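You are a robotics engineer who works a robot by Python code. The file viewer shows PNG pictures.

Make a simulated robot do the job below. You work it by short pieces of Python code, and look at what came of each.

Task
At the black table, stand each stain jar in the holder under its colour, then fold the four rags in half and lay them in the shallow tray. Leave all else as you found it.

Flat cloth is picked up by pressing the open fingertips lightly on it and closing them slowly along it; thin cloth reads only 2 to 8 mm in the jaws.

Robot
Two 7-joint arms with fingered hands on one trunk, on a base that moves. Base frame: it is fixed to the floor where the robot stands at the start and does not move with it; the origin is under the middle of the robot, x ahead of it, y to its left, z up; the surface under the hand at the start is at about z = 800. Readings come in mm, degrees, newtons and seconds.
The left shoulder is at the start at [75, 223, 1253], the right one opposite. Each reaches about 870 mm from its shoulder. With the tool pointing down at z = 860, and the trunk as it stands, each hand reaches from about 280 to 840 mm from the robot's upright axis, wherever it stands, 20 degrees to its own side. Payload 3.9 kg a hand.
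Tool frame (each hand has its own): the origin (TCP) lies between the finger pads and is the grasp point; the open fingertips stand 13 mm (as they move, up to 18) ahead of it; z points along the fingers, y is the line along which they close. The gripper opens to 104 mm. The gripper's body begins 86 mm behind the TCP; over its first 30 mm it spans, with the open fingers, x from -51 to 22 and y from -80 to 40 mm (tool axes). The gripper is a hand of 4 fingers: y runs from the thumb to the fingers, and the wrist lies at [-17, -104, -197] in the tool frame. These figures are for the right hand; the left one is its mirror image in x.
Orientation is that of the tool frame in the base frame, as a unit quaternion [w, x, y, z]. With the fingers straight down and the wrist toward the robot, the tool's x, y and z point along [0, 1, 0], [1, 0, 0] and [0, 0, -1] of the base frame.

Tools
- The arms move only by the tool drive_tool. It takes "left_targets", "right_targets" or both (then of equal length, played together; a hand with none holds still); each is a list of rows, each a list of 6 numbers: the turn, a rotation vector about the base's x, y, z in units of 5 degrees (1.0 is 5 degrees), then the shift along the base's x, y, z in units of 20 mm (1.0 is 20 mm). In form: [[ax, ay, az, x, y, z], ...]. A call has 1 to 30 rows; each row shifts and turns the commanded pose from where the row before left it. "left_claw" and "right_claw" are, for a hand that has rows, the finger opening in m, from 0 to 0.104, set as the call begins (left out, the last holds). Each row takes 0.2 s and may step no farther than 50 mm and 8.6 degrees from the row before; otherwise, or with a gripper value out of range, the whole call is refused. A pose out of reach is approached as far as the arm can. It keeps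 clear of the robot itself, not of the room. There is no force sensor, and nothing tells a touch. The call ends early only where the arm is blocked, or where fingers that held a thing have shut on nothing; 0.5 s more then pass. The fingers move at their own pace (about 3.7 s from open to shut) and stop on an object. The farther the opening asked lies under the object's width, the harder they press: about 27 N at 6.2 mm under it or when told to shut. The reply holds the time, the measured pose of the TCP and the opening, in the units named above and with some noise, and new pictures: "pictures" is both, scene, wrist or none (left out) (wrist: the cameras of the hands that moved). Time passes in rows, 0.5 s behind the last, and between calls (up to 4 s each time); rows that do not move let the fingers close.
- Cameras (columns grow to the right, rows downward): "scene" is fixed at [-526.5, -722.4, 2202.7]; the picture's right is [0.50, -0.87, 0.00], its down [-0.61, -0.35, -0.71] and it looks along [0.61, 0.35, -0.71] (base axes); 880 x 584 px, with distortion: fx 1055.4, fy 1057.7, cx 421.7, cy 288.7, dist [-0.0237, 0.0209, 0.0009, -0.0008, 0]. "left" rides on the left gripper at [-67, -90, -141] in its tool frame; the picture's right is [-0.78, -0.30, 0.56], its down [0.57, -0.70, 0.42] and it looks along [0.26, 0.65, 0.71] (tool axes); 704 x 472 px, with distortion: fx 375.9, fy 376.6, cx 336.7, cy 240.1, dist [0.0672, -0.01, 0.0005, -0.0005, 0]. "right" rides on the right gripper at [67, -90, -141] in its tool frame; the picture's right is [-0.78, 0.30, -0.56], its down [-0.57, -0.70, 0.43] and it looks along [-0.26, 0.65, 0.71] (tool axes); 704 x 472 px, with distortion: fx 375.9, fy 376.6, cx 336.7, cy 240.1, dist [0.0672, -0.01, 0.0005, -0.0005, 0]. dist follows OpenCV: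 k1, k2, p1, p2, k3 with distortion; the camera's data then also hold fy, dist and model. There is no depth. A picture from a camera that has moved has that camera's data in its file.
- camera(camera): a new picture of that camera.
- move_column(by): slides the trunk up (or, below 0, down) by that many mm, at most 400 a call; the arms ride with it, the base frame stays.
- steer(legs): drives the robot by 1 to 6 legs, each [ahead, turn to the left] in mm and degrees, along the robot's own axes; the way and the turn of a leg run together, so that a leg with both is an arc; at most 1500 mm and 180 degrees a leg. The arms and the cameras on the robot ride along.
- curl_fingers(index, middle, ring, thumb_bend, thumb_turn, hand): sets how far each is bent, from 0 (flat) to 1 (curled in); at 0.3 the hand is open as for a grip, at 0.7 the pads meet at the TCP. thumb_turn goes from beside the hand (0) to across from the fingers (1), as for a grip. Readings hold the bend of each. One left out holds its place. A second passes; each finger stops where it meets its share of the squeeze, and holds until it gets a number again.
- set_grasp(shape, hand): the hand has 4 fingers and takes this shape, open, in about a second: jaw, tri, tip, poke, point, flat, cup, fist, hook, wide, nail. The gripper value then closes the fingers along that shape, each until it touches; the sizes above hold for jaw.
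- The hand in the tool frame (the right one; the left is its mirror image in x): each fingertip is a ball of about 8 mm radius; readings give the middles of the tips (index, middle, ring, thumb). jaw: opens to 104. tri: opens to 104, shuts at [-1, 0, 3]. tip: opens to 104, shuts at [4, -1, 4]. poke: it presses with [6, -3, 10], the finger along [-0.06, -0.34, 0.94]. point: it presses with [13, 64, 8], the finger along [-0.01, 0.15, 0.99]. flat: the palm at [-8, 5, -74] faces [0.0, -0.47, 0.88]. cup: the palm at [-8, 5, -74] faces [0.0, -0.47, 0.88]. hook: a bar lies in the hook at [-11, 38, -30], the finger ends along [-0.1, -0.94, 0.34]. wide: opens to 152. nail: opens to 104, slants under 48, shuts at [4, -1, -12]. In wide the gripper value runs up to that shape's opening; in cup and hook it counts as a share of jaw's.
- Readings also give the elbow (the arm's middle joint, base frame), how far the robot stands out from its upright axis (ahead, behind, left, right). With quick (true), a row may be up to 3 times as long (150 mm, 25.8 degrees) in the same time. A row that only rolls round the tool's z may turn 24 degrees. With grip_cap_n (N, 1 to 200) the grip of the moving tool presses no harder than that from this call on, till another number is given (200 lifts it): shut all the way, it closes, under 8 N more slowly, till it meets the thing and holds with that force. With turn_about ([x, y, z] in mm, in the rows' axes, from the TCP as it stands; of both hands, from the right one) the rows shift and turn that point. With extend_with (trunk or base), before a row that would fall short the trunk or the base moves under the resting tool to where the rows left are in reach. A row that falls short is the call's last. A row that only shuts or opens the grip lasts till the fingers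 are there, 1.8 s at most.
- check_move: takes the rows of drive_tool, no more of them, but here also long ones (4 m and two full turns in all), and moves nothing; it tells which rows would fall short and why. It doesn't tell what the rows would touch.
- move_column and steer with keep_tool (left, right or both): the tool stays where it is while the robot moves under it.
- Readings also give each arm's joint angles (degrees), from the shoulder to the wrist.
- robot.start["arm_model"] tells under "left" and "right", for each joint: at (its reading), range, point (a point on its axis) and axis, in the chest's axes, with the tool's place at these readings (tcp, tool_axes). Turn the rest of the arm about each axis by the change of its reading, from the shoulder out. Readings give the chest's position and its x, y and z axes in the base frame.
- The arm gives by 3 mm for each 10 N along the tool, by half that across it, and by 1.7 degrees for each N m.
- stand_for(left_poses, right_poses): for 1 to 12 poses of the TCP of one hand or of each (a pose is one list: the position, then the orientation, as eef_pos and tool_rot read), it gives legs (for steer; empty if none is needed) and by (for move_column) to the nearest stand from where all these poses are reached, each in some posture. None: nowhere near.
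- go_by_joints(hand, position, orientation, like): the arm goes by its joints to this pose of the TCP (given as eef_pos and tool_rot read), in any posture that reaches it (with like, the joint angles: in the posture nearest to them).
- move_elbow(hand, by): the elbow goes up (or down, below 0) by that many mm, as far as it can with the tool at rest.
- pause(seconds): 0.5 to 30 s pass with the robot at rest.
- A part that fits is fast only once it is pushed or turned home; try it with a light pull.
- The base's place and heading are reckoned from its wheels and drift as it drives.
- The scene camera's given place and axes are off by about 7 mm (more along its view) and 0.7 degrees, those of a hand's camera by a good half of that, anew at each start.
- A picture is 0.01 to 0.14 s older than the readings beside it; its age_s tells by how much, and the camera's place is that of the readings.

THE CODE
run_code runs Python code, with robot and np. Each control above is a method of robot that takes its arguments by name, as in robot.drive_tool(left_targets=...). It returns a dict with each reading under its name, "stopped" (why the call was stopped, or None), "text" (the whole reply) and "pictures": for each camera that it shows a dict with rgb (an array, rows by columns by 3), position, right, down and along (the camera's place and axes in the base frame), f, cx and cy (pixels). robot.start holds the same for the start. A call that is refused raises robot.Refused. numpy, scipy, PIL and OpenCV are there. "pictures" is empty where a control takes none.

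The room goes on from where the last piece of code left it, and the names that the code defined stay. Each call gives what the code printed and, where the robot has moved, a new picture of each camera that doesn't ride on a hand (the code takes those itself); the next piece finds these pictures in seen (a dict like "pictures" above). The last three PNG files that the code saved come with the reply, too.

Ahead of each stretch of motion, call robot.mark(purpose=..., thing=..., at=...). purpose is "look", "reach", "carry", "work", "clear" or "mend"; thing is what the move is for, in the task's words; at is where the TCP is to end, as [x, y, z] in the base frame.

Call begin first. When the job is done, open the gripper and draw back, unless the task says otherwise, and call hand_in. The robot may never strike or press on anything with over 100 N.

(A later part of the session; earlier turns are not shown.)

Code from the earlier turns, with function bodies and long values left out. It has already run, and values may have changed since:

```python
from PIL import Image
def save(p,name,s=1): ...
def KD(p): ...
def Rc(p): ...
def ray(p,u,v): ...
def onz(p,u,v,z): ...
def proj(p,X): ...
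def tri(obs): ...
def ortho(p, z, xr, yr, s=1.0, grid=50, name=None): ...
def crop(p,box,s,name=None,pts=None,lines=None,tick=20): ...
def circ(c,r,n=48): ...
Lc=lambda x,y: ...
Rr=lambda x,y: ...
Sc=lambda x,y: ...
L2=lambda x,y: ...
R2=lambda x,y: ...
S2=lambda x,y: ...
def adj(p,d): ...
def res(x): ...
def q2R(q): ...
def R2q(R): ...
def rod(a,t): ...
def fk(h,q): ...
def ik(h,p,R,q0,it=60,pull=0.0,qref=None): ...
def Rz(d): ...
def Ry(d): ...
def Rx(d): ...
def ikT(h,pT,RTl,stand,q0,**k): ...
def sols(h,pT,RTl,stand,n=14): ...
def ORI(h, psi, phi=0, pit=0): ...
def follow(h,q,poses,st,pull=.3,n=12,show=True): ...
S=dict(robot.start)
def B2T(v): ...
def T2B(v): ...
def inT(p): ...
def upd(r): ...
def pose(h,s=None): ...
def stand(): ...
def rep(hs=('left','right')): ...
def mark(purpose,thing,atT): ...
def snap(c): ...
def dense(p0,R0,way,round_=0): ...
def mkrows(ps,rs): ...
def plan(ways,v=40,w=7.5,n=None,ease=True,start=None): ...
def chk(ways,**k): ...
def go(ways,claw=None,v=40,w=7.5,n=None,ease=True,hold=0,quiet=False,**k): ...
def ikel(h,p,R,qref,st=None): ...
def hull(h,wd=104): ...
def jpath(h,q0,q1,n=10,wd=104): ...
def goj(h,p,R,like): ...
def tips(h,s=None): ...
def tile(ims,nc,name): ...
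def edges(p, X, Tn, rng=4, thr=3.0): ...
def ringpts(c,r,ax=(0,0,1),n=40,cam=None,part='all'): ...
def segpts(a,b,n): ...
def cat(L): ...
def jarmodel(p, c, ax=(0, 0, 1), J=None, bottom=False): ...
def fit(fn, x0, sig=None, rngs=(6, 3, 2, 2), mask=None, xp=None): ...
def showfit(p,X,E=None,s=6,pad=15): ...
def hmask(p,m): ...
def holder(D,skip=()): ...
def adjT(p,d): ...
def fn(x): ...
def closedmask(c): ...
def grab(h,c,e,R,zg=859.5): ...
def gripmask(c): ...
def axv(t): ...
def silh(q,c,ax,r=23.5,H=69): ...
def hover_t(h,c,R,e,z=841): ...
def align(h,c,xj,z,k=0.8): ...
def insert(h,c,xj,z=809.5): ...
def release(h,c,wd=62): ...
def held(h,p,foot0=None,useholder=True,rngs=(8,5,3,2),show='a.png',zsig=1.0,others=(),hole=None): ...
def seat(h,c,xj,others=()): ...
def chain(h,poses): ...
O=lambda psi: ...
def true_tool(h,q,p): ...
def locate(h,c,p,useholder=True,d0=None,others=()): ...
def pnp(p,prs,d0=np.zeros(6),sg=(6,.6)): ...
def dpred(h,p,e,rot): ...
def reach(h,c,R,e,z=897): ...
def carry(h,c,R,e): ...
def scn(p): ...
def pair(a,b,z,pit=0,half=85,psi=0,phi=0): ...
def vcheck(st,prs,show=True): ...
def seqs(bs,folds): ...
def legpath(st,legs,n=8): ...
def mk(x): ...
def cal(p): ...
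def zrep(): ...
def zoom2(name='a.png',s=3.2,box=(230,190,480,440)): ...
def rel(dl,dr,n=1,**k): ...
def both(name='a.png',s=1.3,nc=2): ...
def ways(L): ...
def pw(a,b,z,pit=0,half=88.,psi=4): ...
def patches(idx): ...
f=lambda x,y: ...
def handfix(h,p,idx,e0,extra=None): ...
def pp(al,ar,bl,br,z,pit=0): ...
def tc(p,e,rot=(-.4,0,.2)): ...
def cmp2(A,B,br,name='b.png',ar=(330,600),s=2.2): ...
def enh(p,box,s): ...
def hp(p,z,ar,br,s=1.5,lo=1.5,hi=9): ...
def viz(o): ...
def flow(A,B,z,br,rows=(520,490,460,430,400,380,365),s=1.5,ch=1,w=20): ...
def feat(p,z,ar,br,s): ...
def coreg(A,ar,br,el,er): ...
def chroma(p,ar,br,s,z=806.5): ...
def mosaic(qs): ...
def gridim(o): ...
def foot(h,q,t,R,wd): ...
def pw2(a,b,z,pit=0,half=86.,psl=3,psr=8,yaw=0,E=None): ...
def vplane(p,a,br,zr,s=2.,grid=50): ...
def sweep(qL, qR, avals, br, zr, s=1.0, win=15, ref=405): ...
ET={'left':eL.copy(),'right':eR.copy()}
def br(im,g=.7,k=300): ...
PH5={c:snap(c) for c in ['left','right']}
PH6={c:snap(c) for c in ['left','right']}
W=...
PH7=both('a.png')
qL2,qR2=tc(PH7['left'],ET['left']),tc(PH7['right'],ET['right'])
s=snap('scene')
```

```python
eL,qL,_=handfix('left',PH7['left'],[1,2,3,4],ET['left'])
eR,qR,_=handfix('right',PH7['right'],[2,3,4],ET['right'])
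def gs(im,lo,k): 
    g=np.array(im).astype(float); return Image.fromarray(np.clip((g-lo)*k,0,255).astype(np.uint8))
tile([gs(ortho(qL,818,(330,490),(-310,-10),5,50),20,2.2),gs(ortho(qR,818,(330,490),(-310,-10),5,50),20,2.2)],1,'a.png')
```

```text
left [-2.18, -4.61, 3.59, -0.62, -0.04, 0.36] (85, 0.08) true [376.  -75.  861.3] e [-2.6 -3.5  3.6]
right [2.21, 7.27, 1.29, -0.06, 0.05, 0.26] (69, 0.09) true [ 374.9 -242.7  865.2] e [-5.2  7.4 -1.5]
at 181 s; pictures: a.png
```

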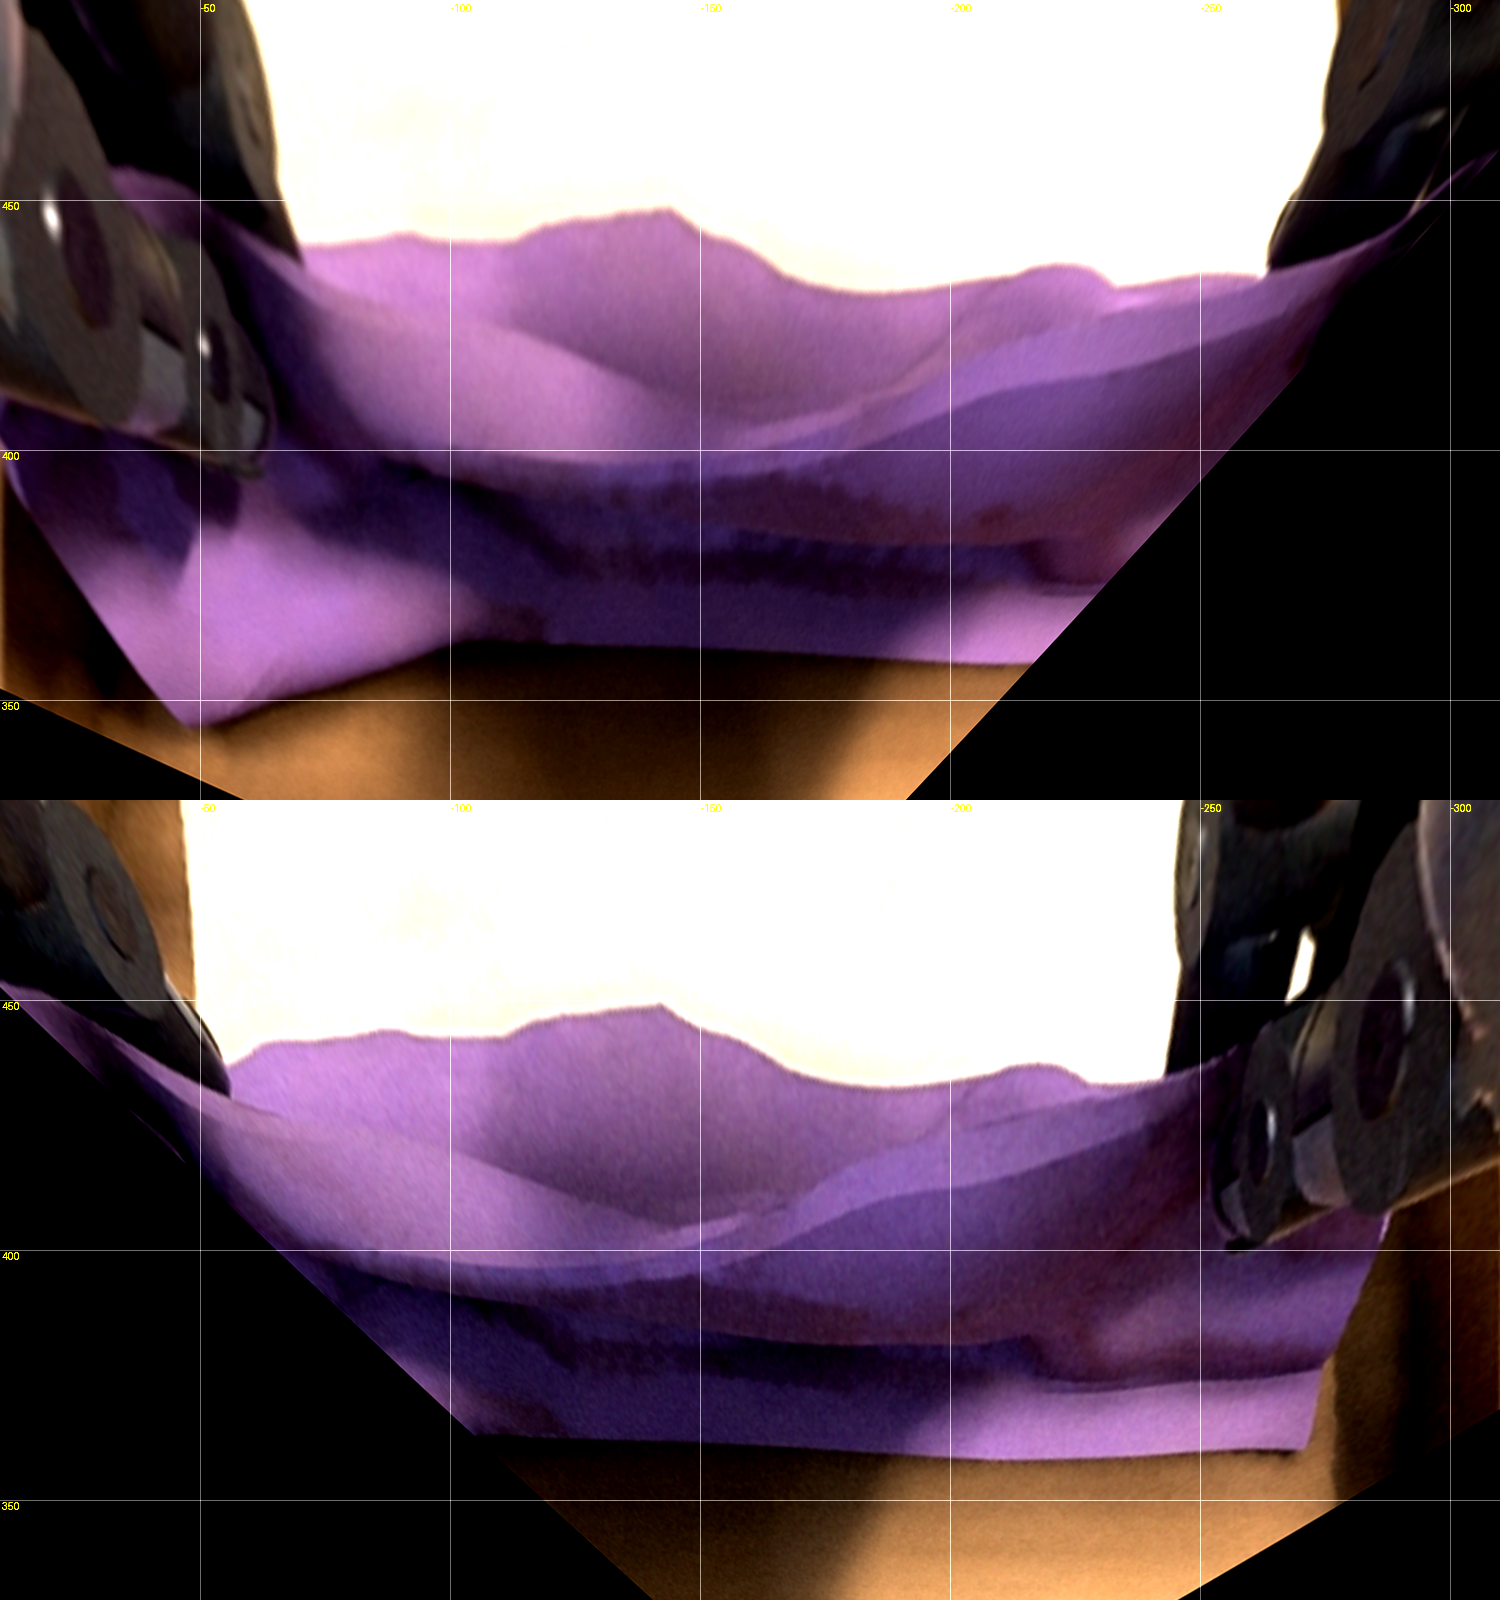

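```python
ET={'left':eL.copy(),'right':eR.copy()}
mark('work','fold the purple rag into the tray',[335,-246,836])
W=[pw2(350,-159.5,848,23,86.5,E=ET),pw2(335,-159.5,836,24,87,E=ET)]
go(ways(W),v=11)
PH8=both('a.png')
qL2,qR2=tc(PH8['left'],ET['left']),tc(PH8['right'],ET['right'])
tile([gs(ortho(qL2,818,(280,490),(-310,-10),3,50),10,1.6),gs(ortho(qR2,818,(280,490),(-310,-10),3,50),10,1.6)],2,'b.png')
s=snap('scene'); crop(s,(220,280,440,460),5).save('c.png')
```

```text
left [337.2 -69.3 832.4] y [0.91, -0.05, 0.41] z [0.41, -0.0, -0.91] w 0.0 q [75.0, -2.0, -119.0, 90.0, 14.0, -92.0, 135.0] el [ 251.  237. 1152.]
right [ 340.2 -253.8  837.3] y [0.91, 0.14, 0.4] z [0.4, 0.01, -0.92] w 0.0 q [-37.0, 54.0, -10.0, 110.0, -49.0, -6.0, 92.0] el [-144. -339. 1111.]
t 182.4 stand [ -87.6  105.8    0.5 1253.1]
at 182 s; pictures: scene, a.png, b.png, c.png
```

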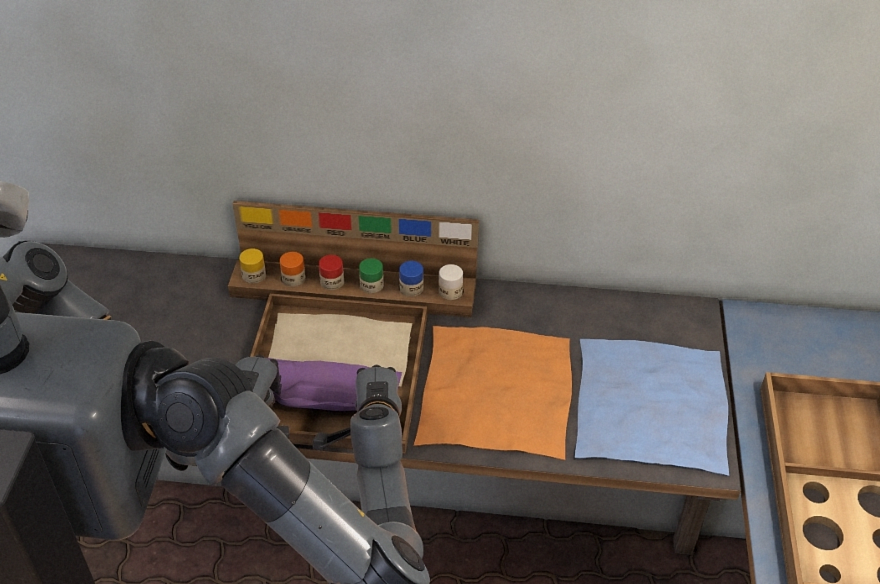

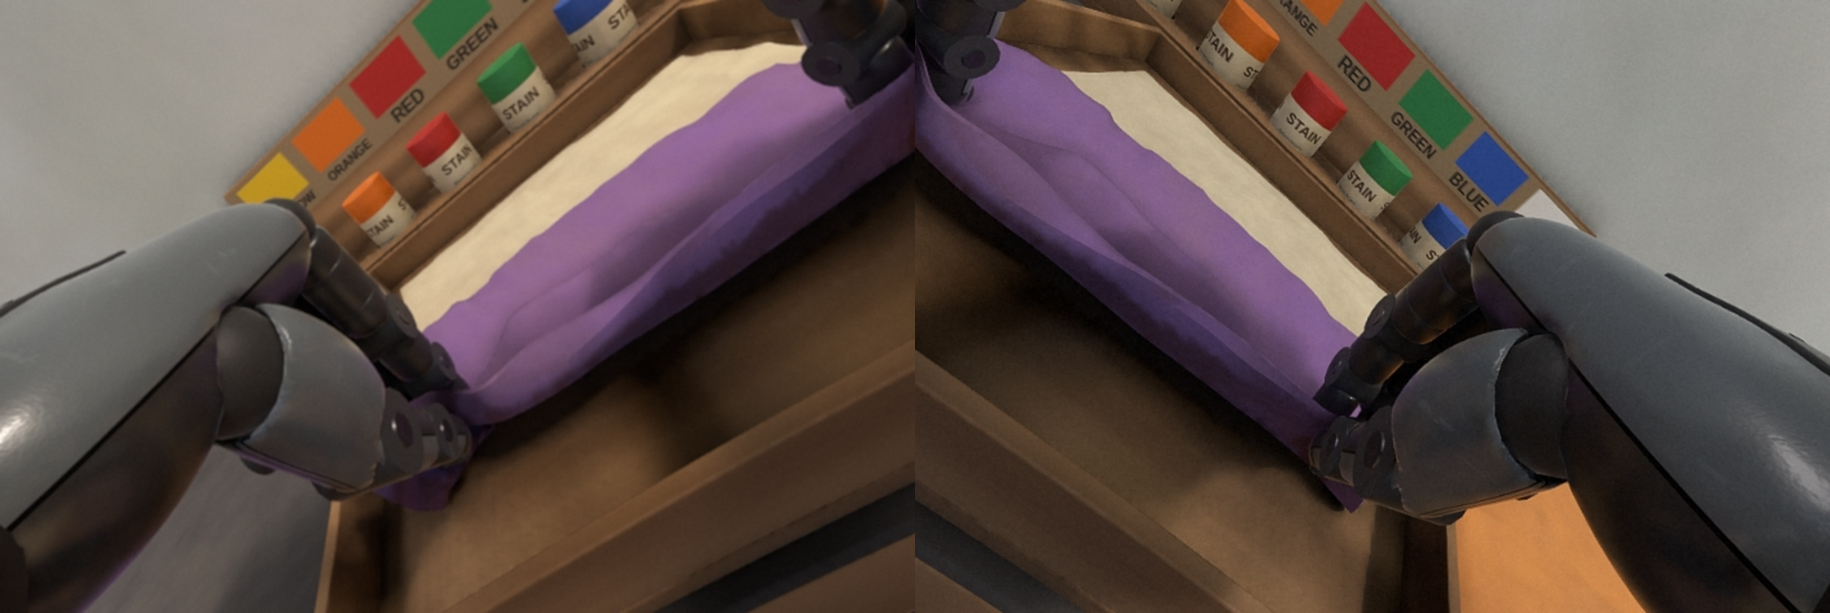

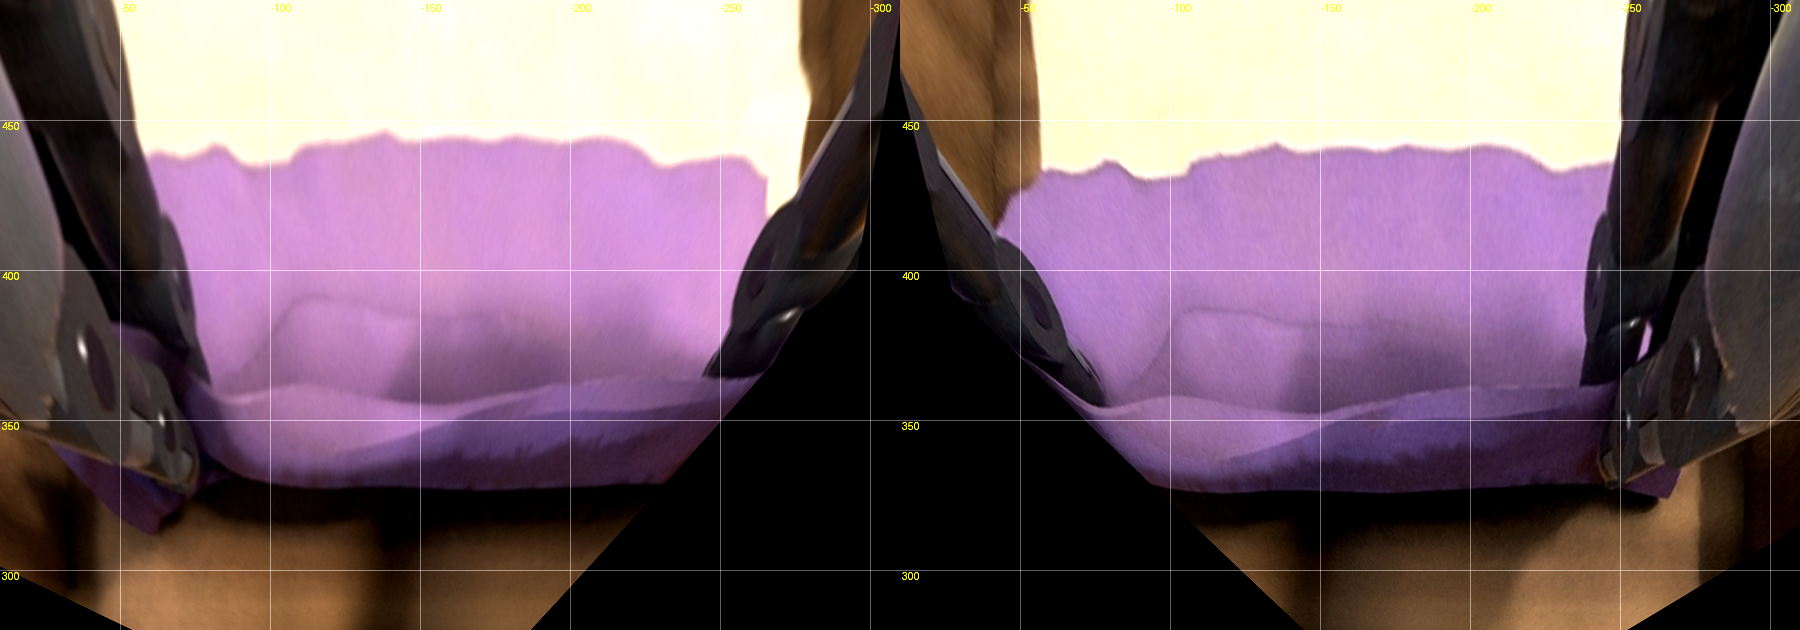

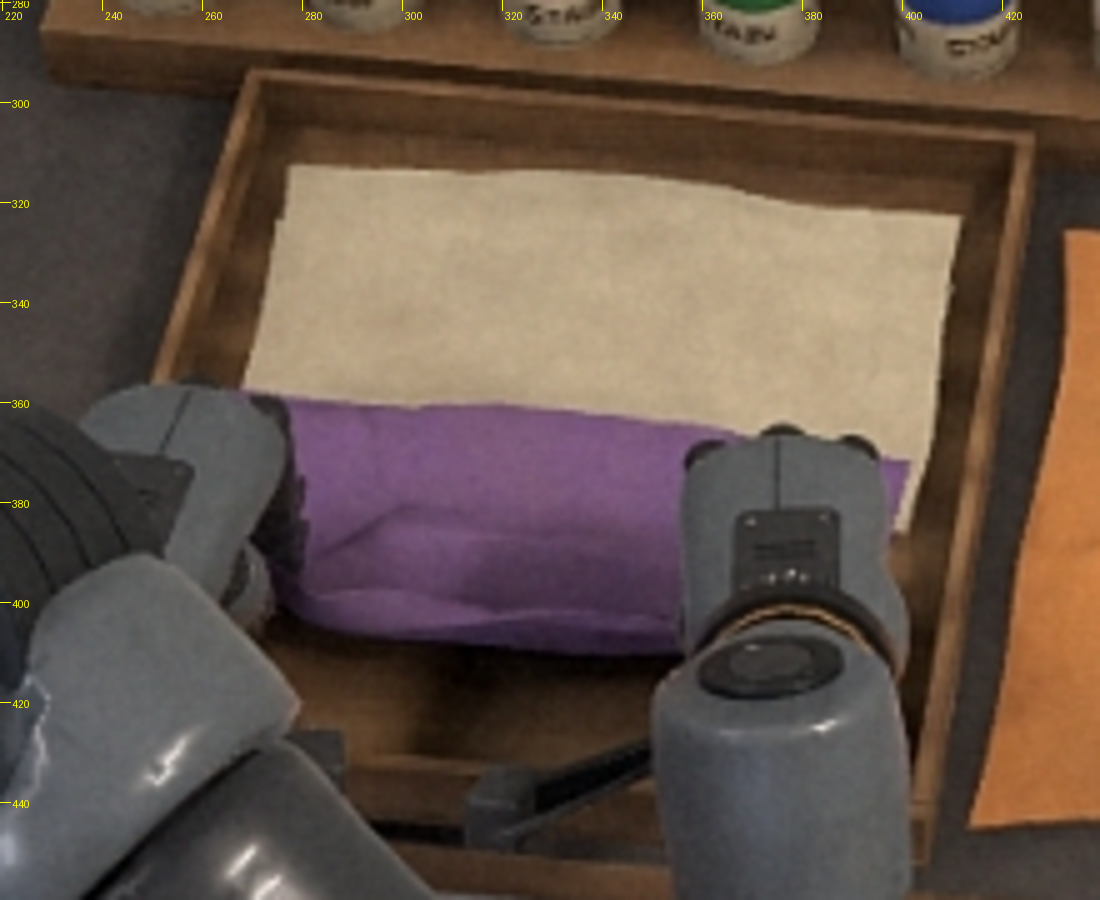

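```python
mark('clear','purple rag',[315,-250,930])
go(ways([pw2(329,-159.5,834,24,87,E=ET)]),claw={'left':24,'right':24},n=2,hold=3,quiet=True)
go(ways([pw2(318,-159.5,852,22,87,E=ET),pw2(315,-160,935,10,92,4,4,E=ET)]),claw={'left':62,'right':62},v=22)
P=both('a.png'); PH9=P
qL2,qR2=tc(P['left'],ET['left']),tc(P['right'],ET['right'])
tile([gs(ortho(qL2,815,(260,590),(-320,0),2.4,50),10,1.3),gs(ortho(qR2,815,(260,590),(-320,0),2.4,50),10,1.3)],2,'b.png')
s=snap('scene'); crop(s,(220,280,440,460),5).save('c.png')
print({k:v for k,v in S.items() if 'stand' in k or 'out' in k or 'extent' in k}); print([k for k in S])
```

```text
left [317.4 -64.4 931.2] y [0.98, -0.07, 0.17] z [0.17, -0.0, -0.98] w 60.1 q [77.0, 11.0, -99.0, 109.0, 25.0, -95.0, 119.0] el [ 276.  289. 1183.]
right [ 320.4 -259.4  936.9] y [0.98, 0.07, 0.17] z [0.17, -0.01, -0.98] w 63.0 q [-66.0, 91.0, 18.0, 132.0, -7.0, -22.0, 90.0] el [ -87. -398. 1296.]
t 185.3 stand [ -87.8  105.3    0.5 1253.3]
{'stands out': [470.0, 240.0, 290.0, 570.0], "left joints allow a turn about the tool's z of": [120.0, -60.0], "right joints allow a turn about the tool's z of": [50.0, -10.0]}
['stopped', 'text', 'time', 'left_eef_pos', 'left_tool_rot', 'left_width', 'left_shape', 'left_bend', 'left_fingertips', 'left_joint angles', 'left_elbow', 'right_eef_pos', 'right_tool_rot', 'right_width', 'right_shape', 'right_bend', 'right_fingertips', 'right_joint angles', 'right_elbow', 'trunk travel left (down, up)', 'robot x, y, heading', 'stands out', 'chest position', 'chest axes', 'pictures', 'arm_model', 'taken', "left joints allow a turn about the tool's z of", "right joints allow a turn about the tool's z of", 'stopped in row 12 (left hand)', 'stopped in row 4 (right hand)']
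at 185 s; pictures: scene, a.png, b.png, c.png
```

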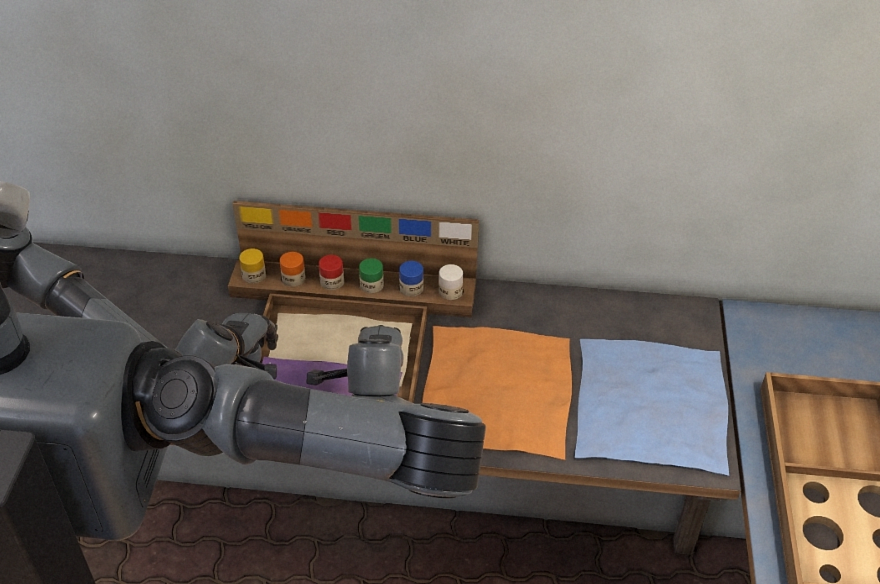

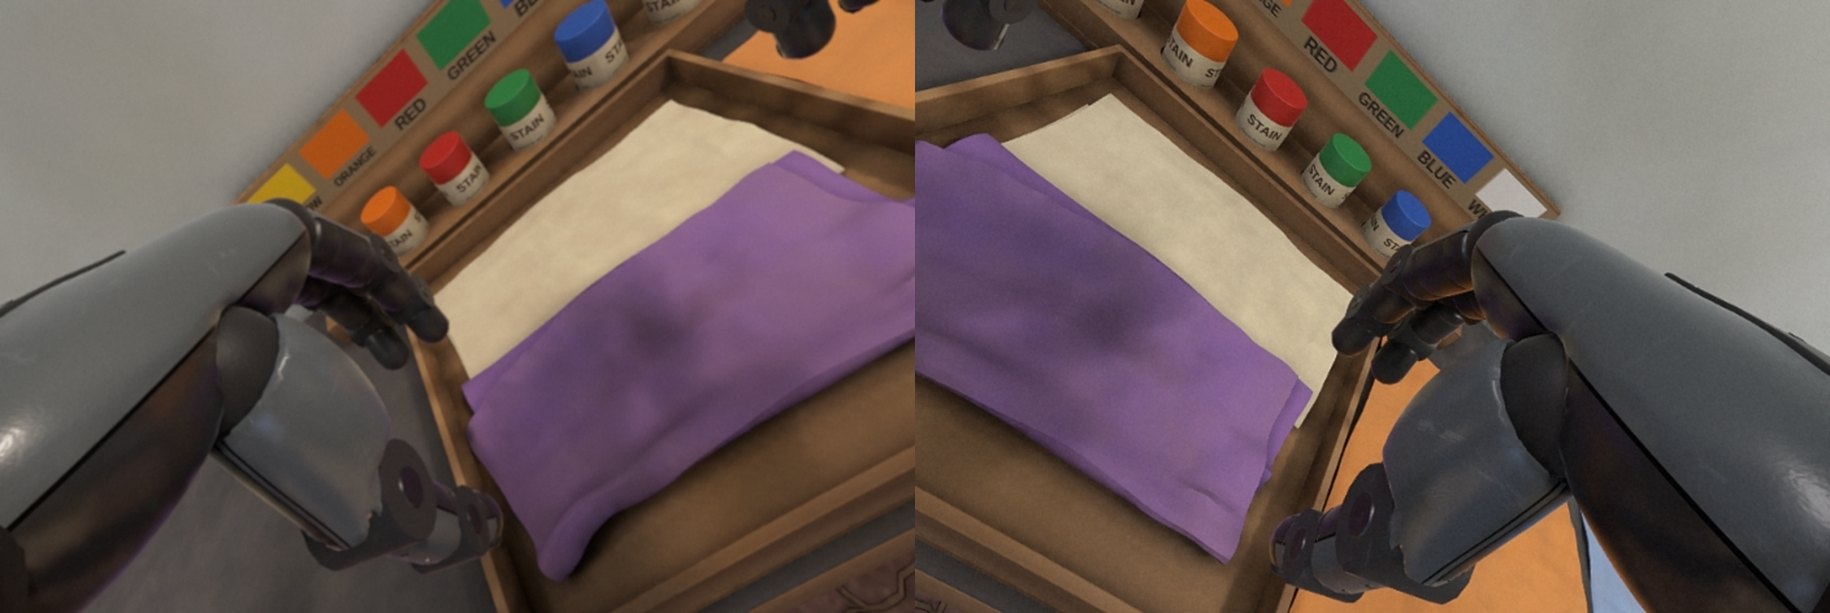

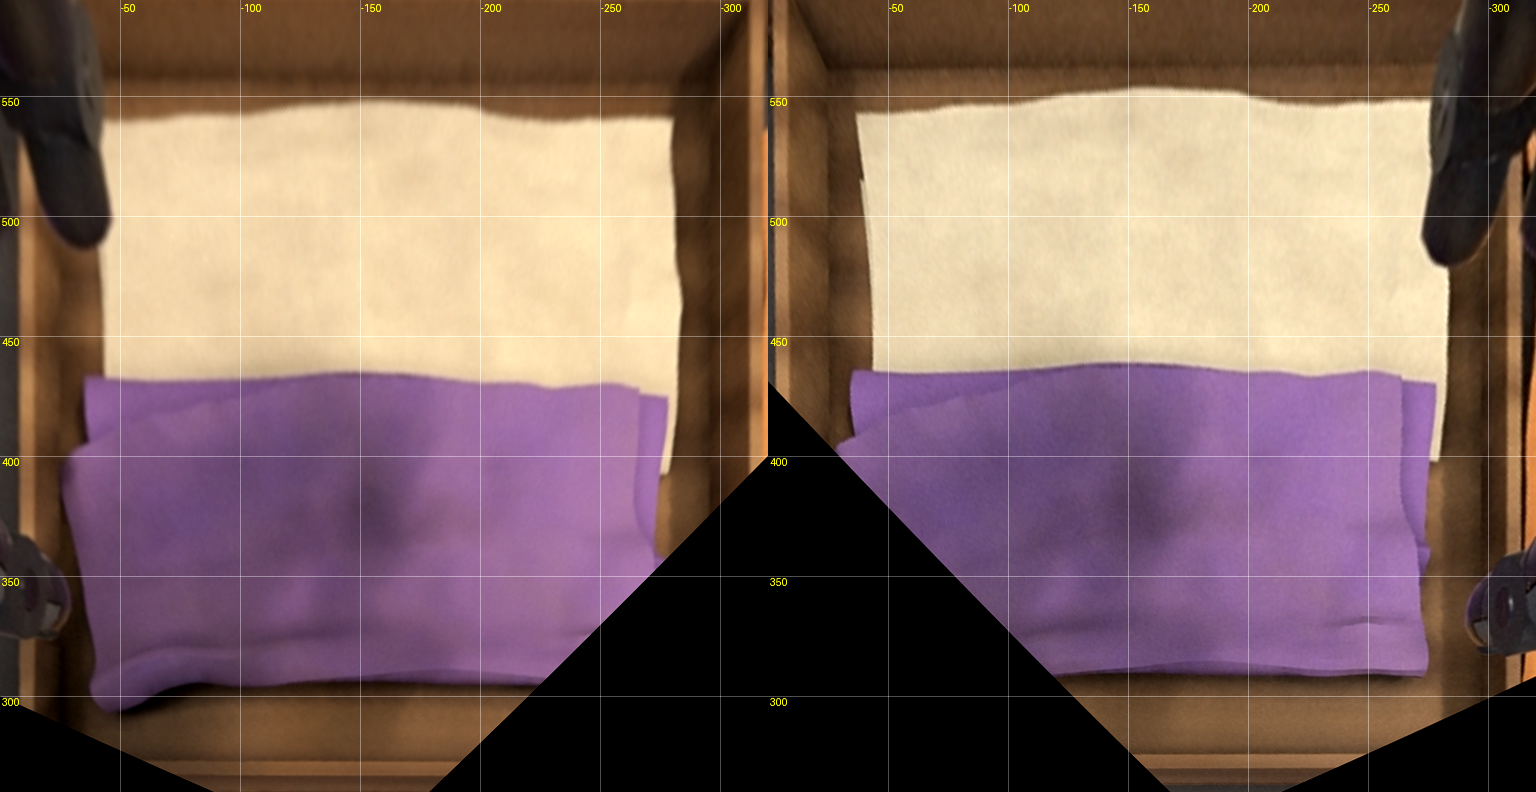

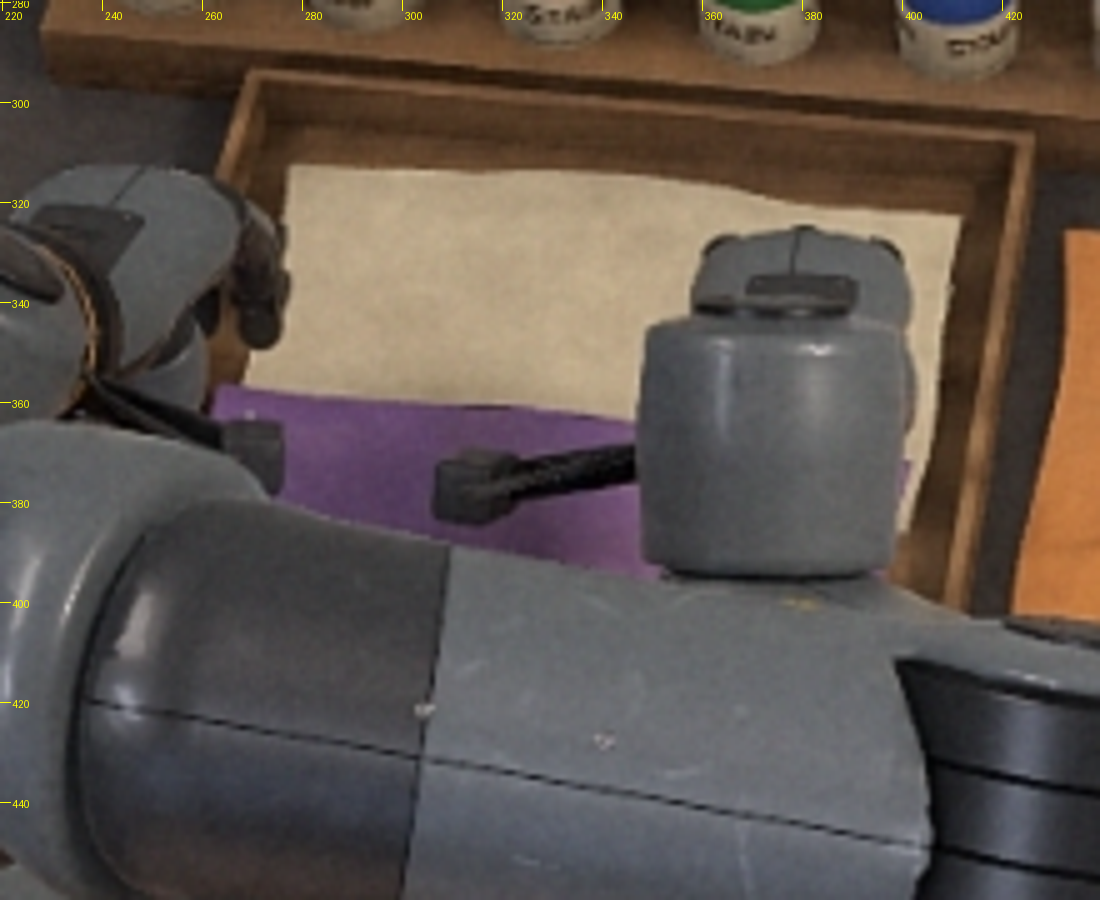

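```python
eL,qL,_=handfix('left',PH9['left'],[1,2,3],ET['left'])
eR,qR,_=handfix('right',PH9['right'],[1,2,3,4],ET['right'])
tile([gs(crop(PH9['left'],(320,240,480,460),4.5),10,2),gs(crop(PH9['right'],(0,80,160,220),5),10,2)],2,'a.png')
tile([gs(ortho(qL,820,(280,460),(-120,0),5,50),10,1.8),gs(ortho(qR,820,(280,460),(-120,0),5,50),10,1.8)],2,'b.png')
```

```text
left [-0.74, -3.93, 6.05, -0.56, 0.12, 0.42] (58, 0.11) true [316.  -67.4 937. ] e [-1.4 -2.9  5.8]
right [1.7, 6.11, -1.74, -0.0, 0.01, 0.09] (83, 0.07) true [ 314.2 -253.   933.9] e [-6.2  6.4 -3. ]
at 185 s; pictures: a.png, b.png
```

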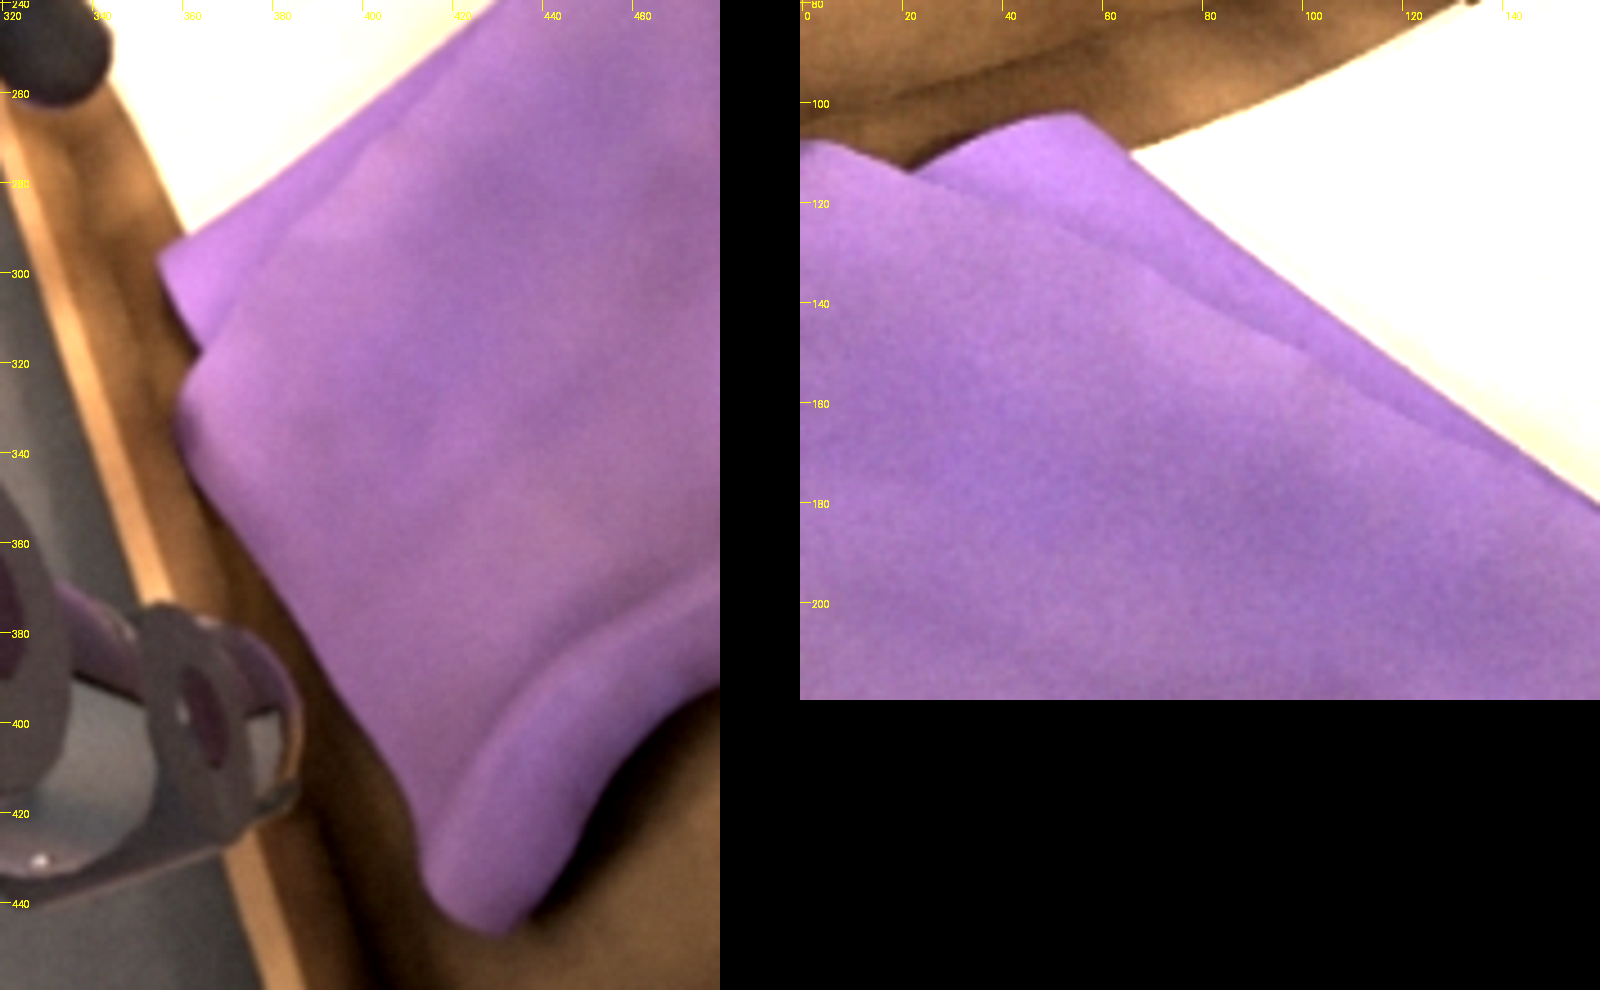

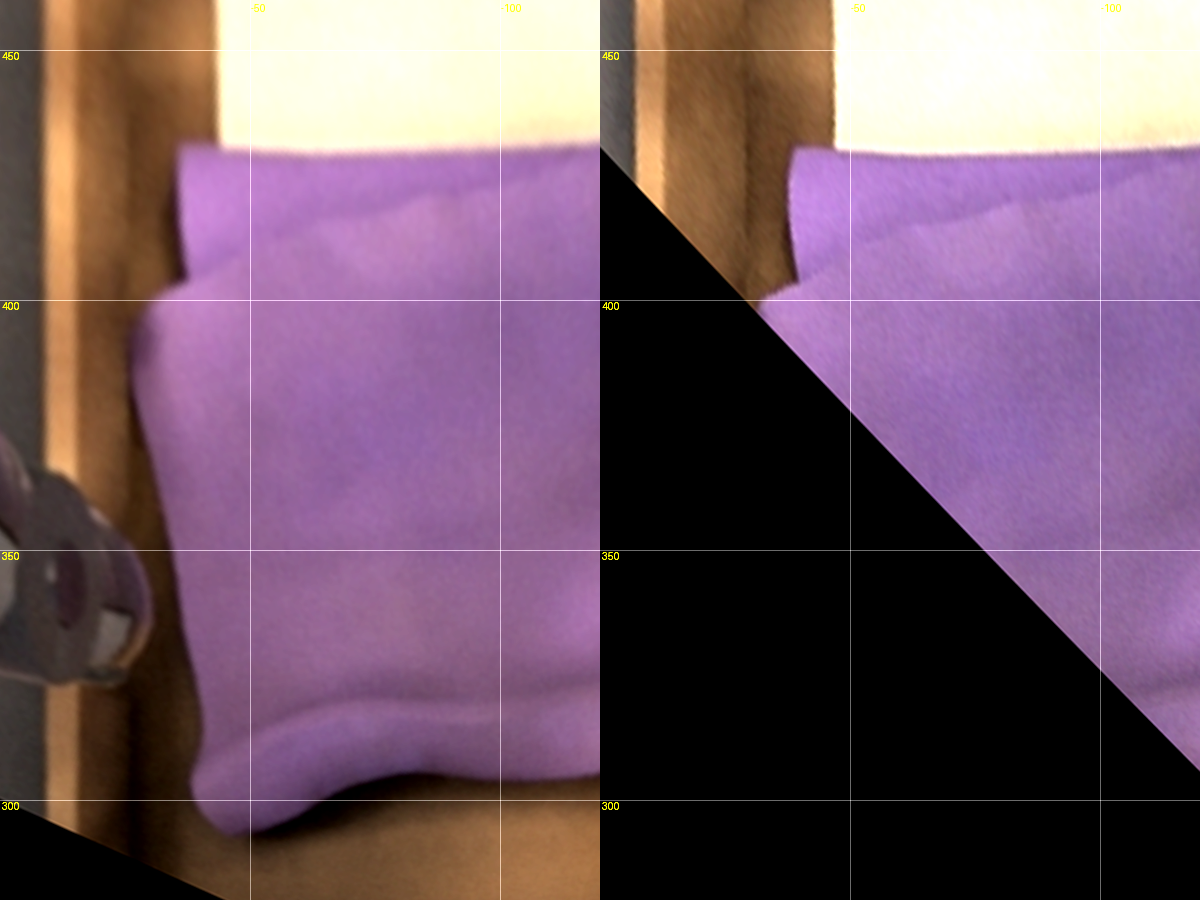

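```python
EL=np.array([-2.5,-3.4,3.6]); Rt=Ry(-16)@ORI('left',4); th=np.array(S['left_fingertips'][3]); print(th,S['left_fingertips'])
def thumb(a,b,z): return (np.array([a,b,z],float)-Rt@th-EL,Rt)
for i in (0,1,2): print(thumb(378,-46,819)[0]+EL+Rt@np.array(S['left_fingertips'][i]))
mark('mend','purple rag, smooth the top corner',thumb(378,-46,819)[0])
go({'left':[thumb(372,-47,860),thumb(378,-46,830)]},v=22,quiet=True)
go({'left':[thumb(378,-46,818.3)]},v=5)
print(thumb(378,-46,818.3)[0]); zrep(); P=both('a.png')
```

```text
[ -0.5 -40.3   2.9] [[-10.2, 38.3, 4.3], [11.1, 38.9, 4.2], [30.2, -7.4, -53.6], [-0.5, -40.3, 2.9]]
[453.1 -61.2 839.1]
[455.1 -40.  839.8]
[396.  -17.7 882.9]
left [418.1 -45.1 828.8] y [0.96, -0.06, 0.28] z [0.28, 0.0, -0.96] w 60.1 q [71.0, 8.0, -110.0, 85.0, 14.0, -76.0, 122.0] el [ 263.  287. 1150.]
t 188.6 stand [ -88.   105.7    0.5 1252.8]
[418.4 -44.9 828.6]
left [418.1 -45.1 828.8] 60.1 [[-10.2, 38.3, 4.3], [11.1, 38.9, 4.2], [0.7, -39.8, 1.9]] [  0.8 -16.2  -3.6]
right [ 320.4 -259.4  936.8] 63.0 [[10.6, 37.9, 3.7], [-10.9, 39.1, 3.7], [0.2, -39.1, 1.9]] [ -0.7 -10.1   4.1]
at 189 s; pictures: scene, a.png
```

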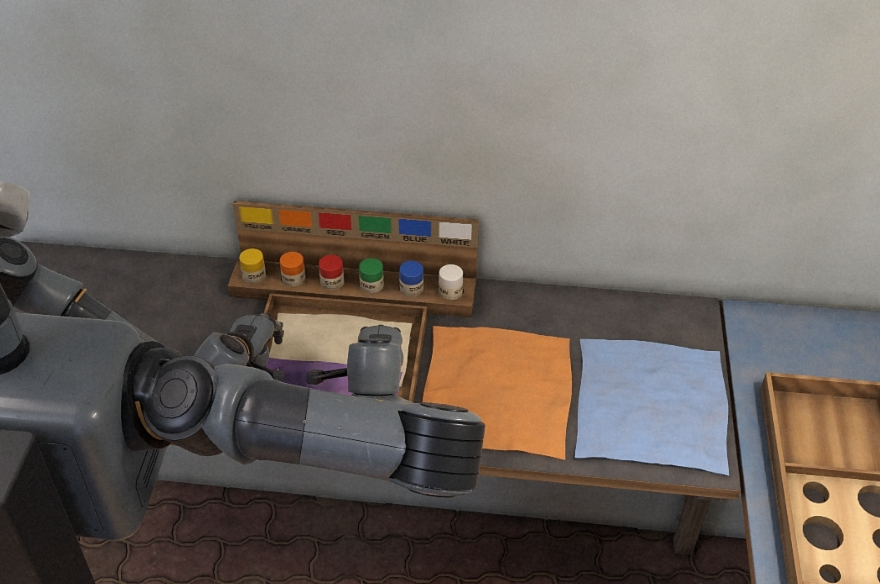

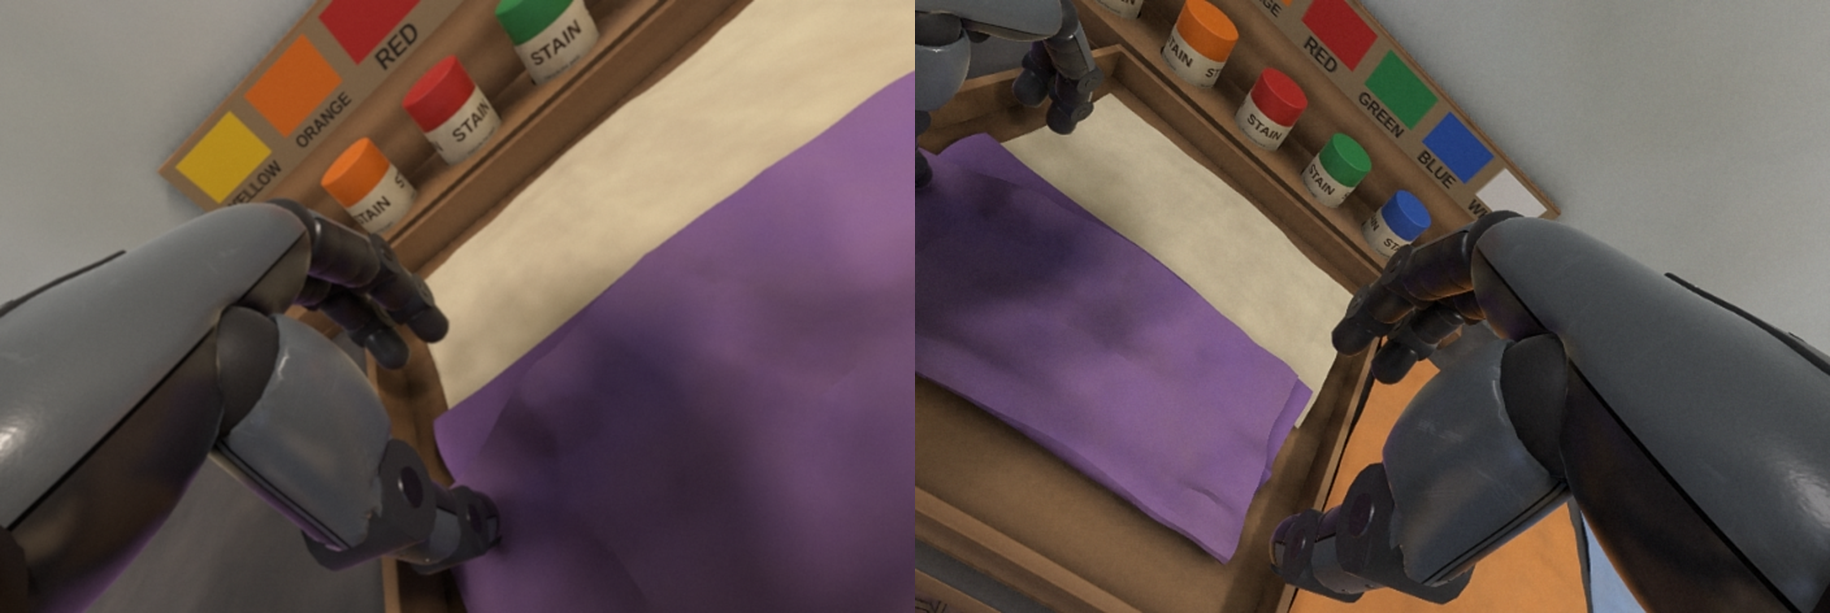

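```python
mark('mend','purple rag, smooth the top corner',thumb(404,-56,819)[0])
go({'left':[thumb(392,-52,817.8),thumb(404,-56,819)]},v=6)
zrep(); P=both('a.png'); PH10=P
qL2,qR2=tc(P['left'],EL),tc(P['right'],eR)
tile([gs(ortho(qL2,818,(280,500),(-300,0),3,50),10,1.6),gs(ortho(qR2,818,(280,500),(-300,0),3,50),10,1.6)],2,'b.png')
```

```text
left [444.5 -54.9 828.9] y [0.96, -0.07, 0.27] z [0.27, -0.0, -0.96] w 62.9 q [72.0, 6.0, -110.0, 80.0, 16.0, -71.0, 120.0] el [ 263.  277. 1153.]
t 190.0 stand [ -87.8  105.8    0.5 1252.8]
left [444.5 -54.9 828.9] 62.9 [[-10.2, 38.3, 4.3], [11.1, 38.9, 4.2], [-0.3, -40.2, 2.7]] [  0.3 -15.9  -4.1]
right [ 320.5 -259.3  936.9] 63.0 [[10.6, 37.9, 3.7], [-10.9, 39.1, 3.7], [0.2, -39.1, 1.9]] [ -0.7 -10.1   4.1]
at 190 s; pictures: scene, a.png, b.png
```

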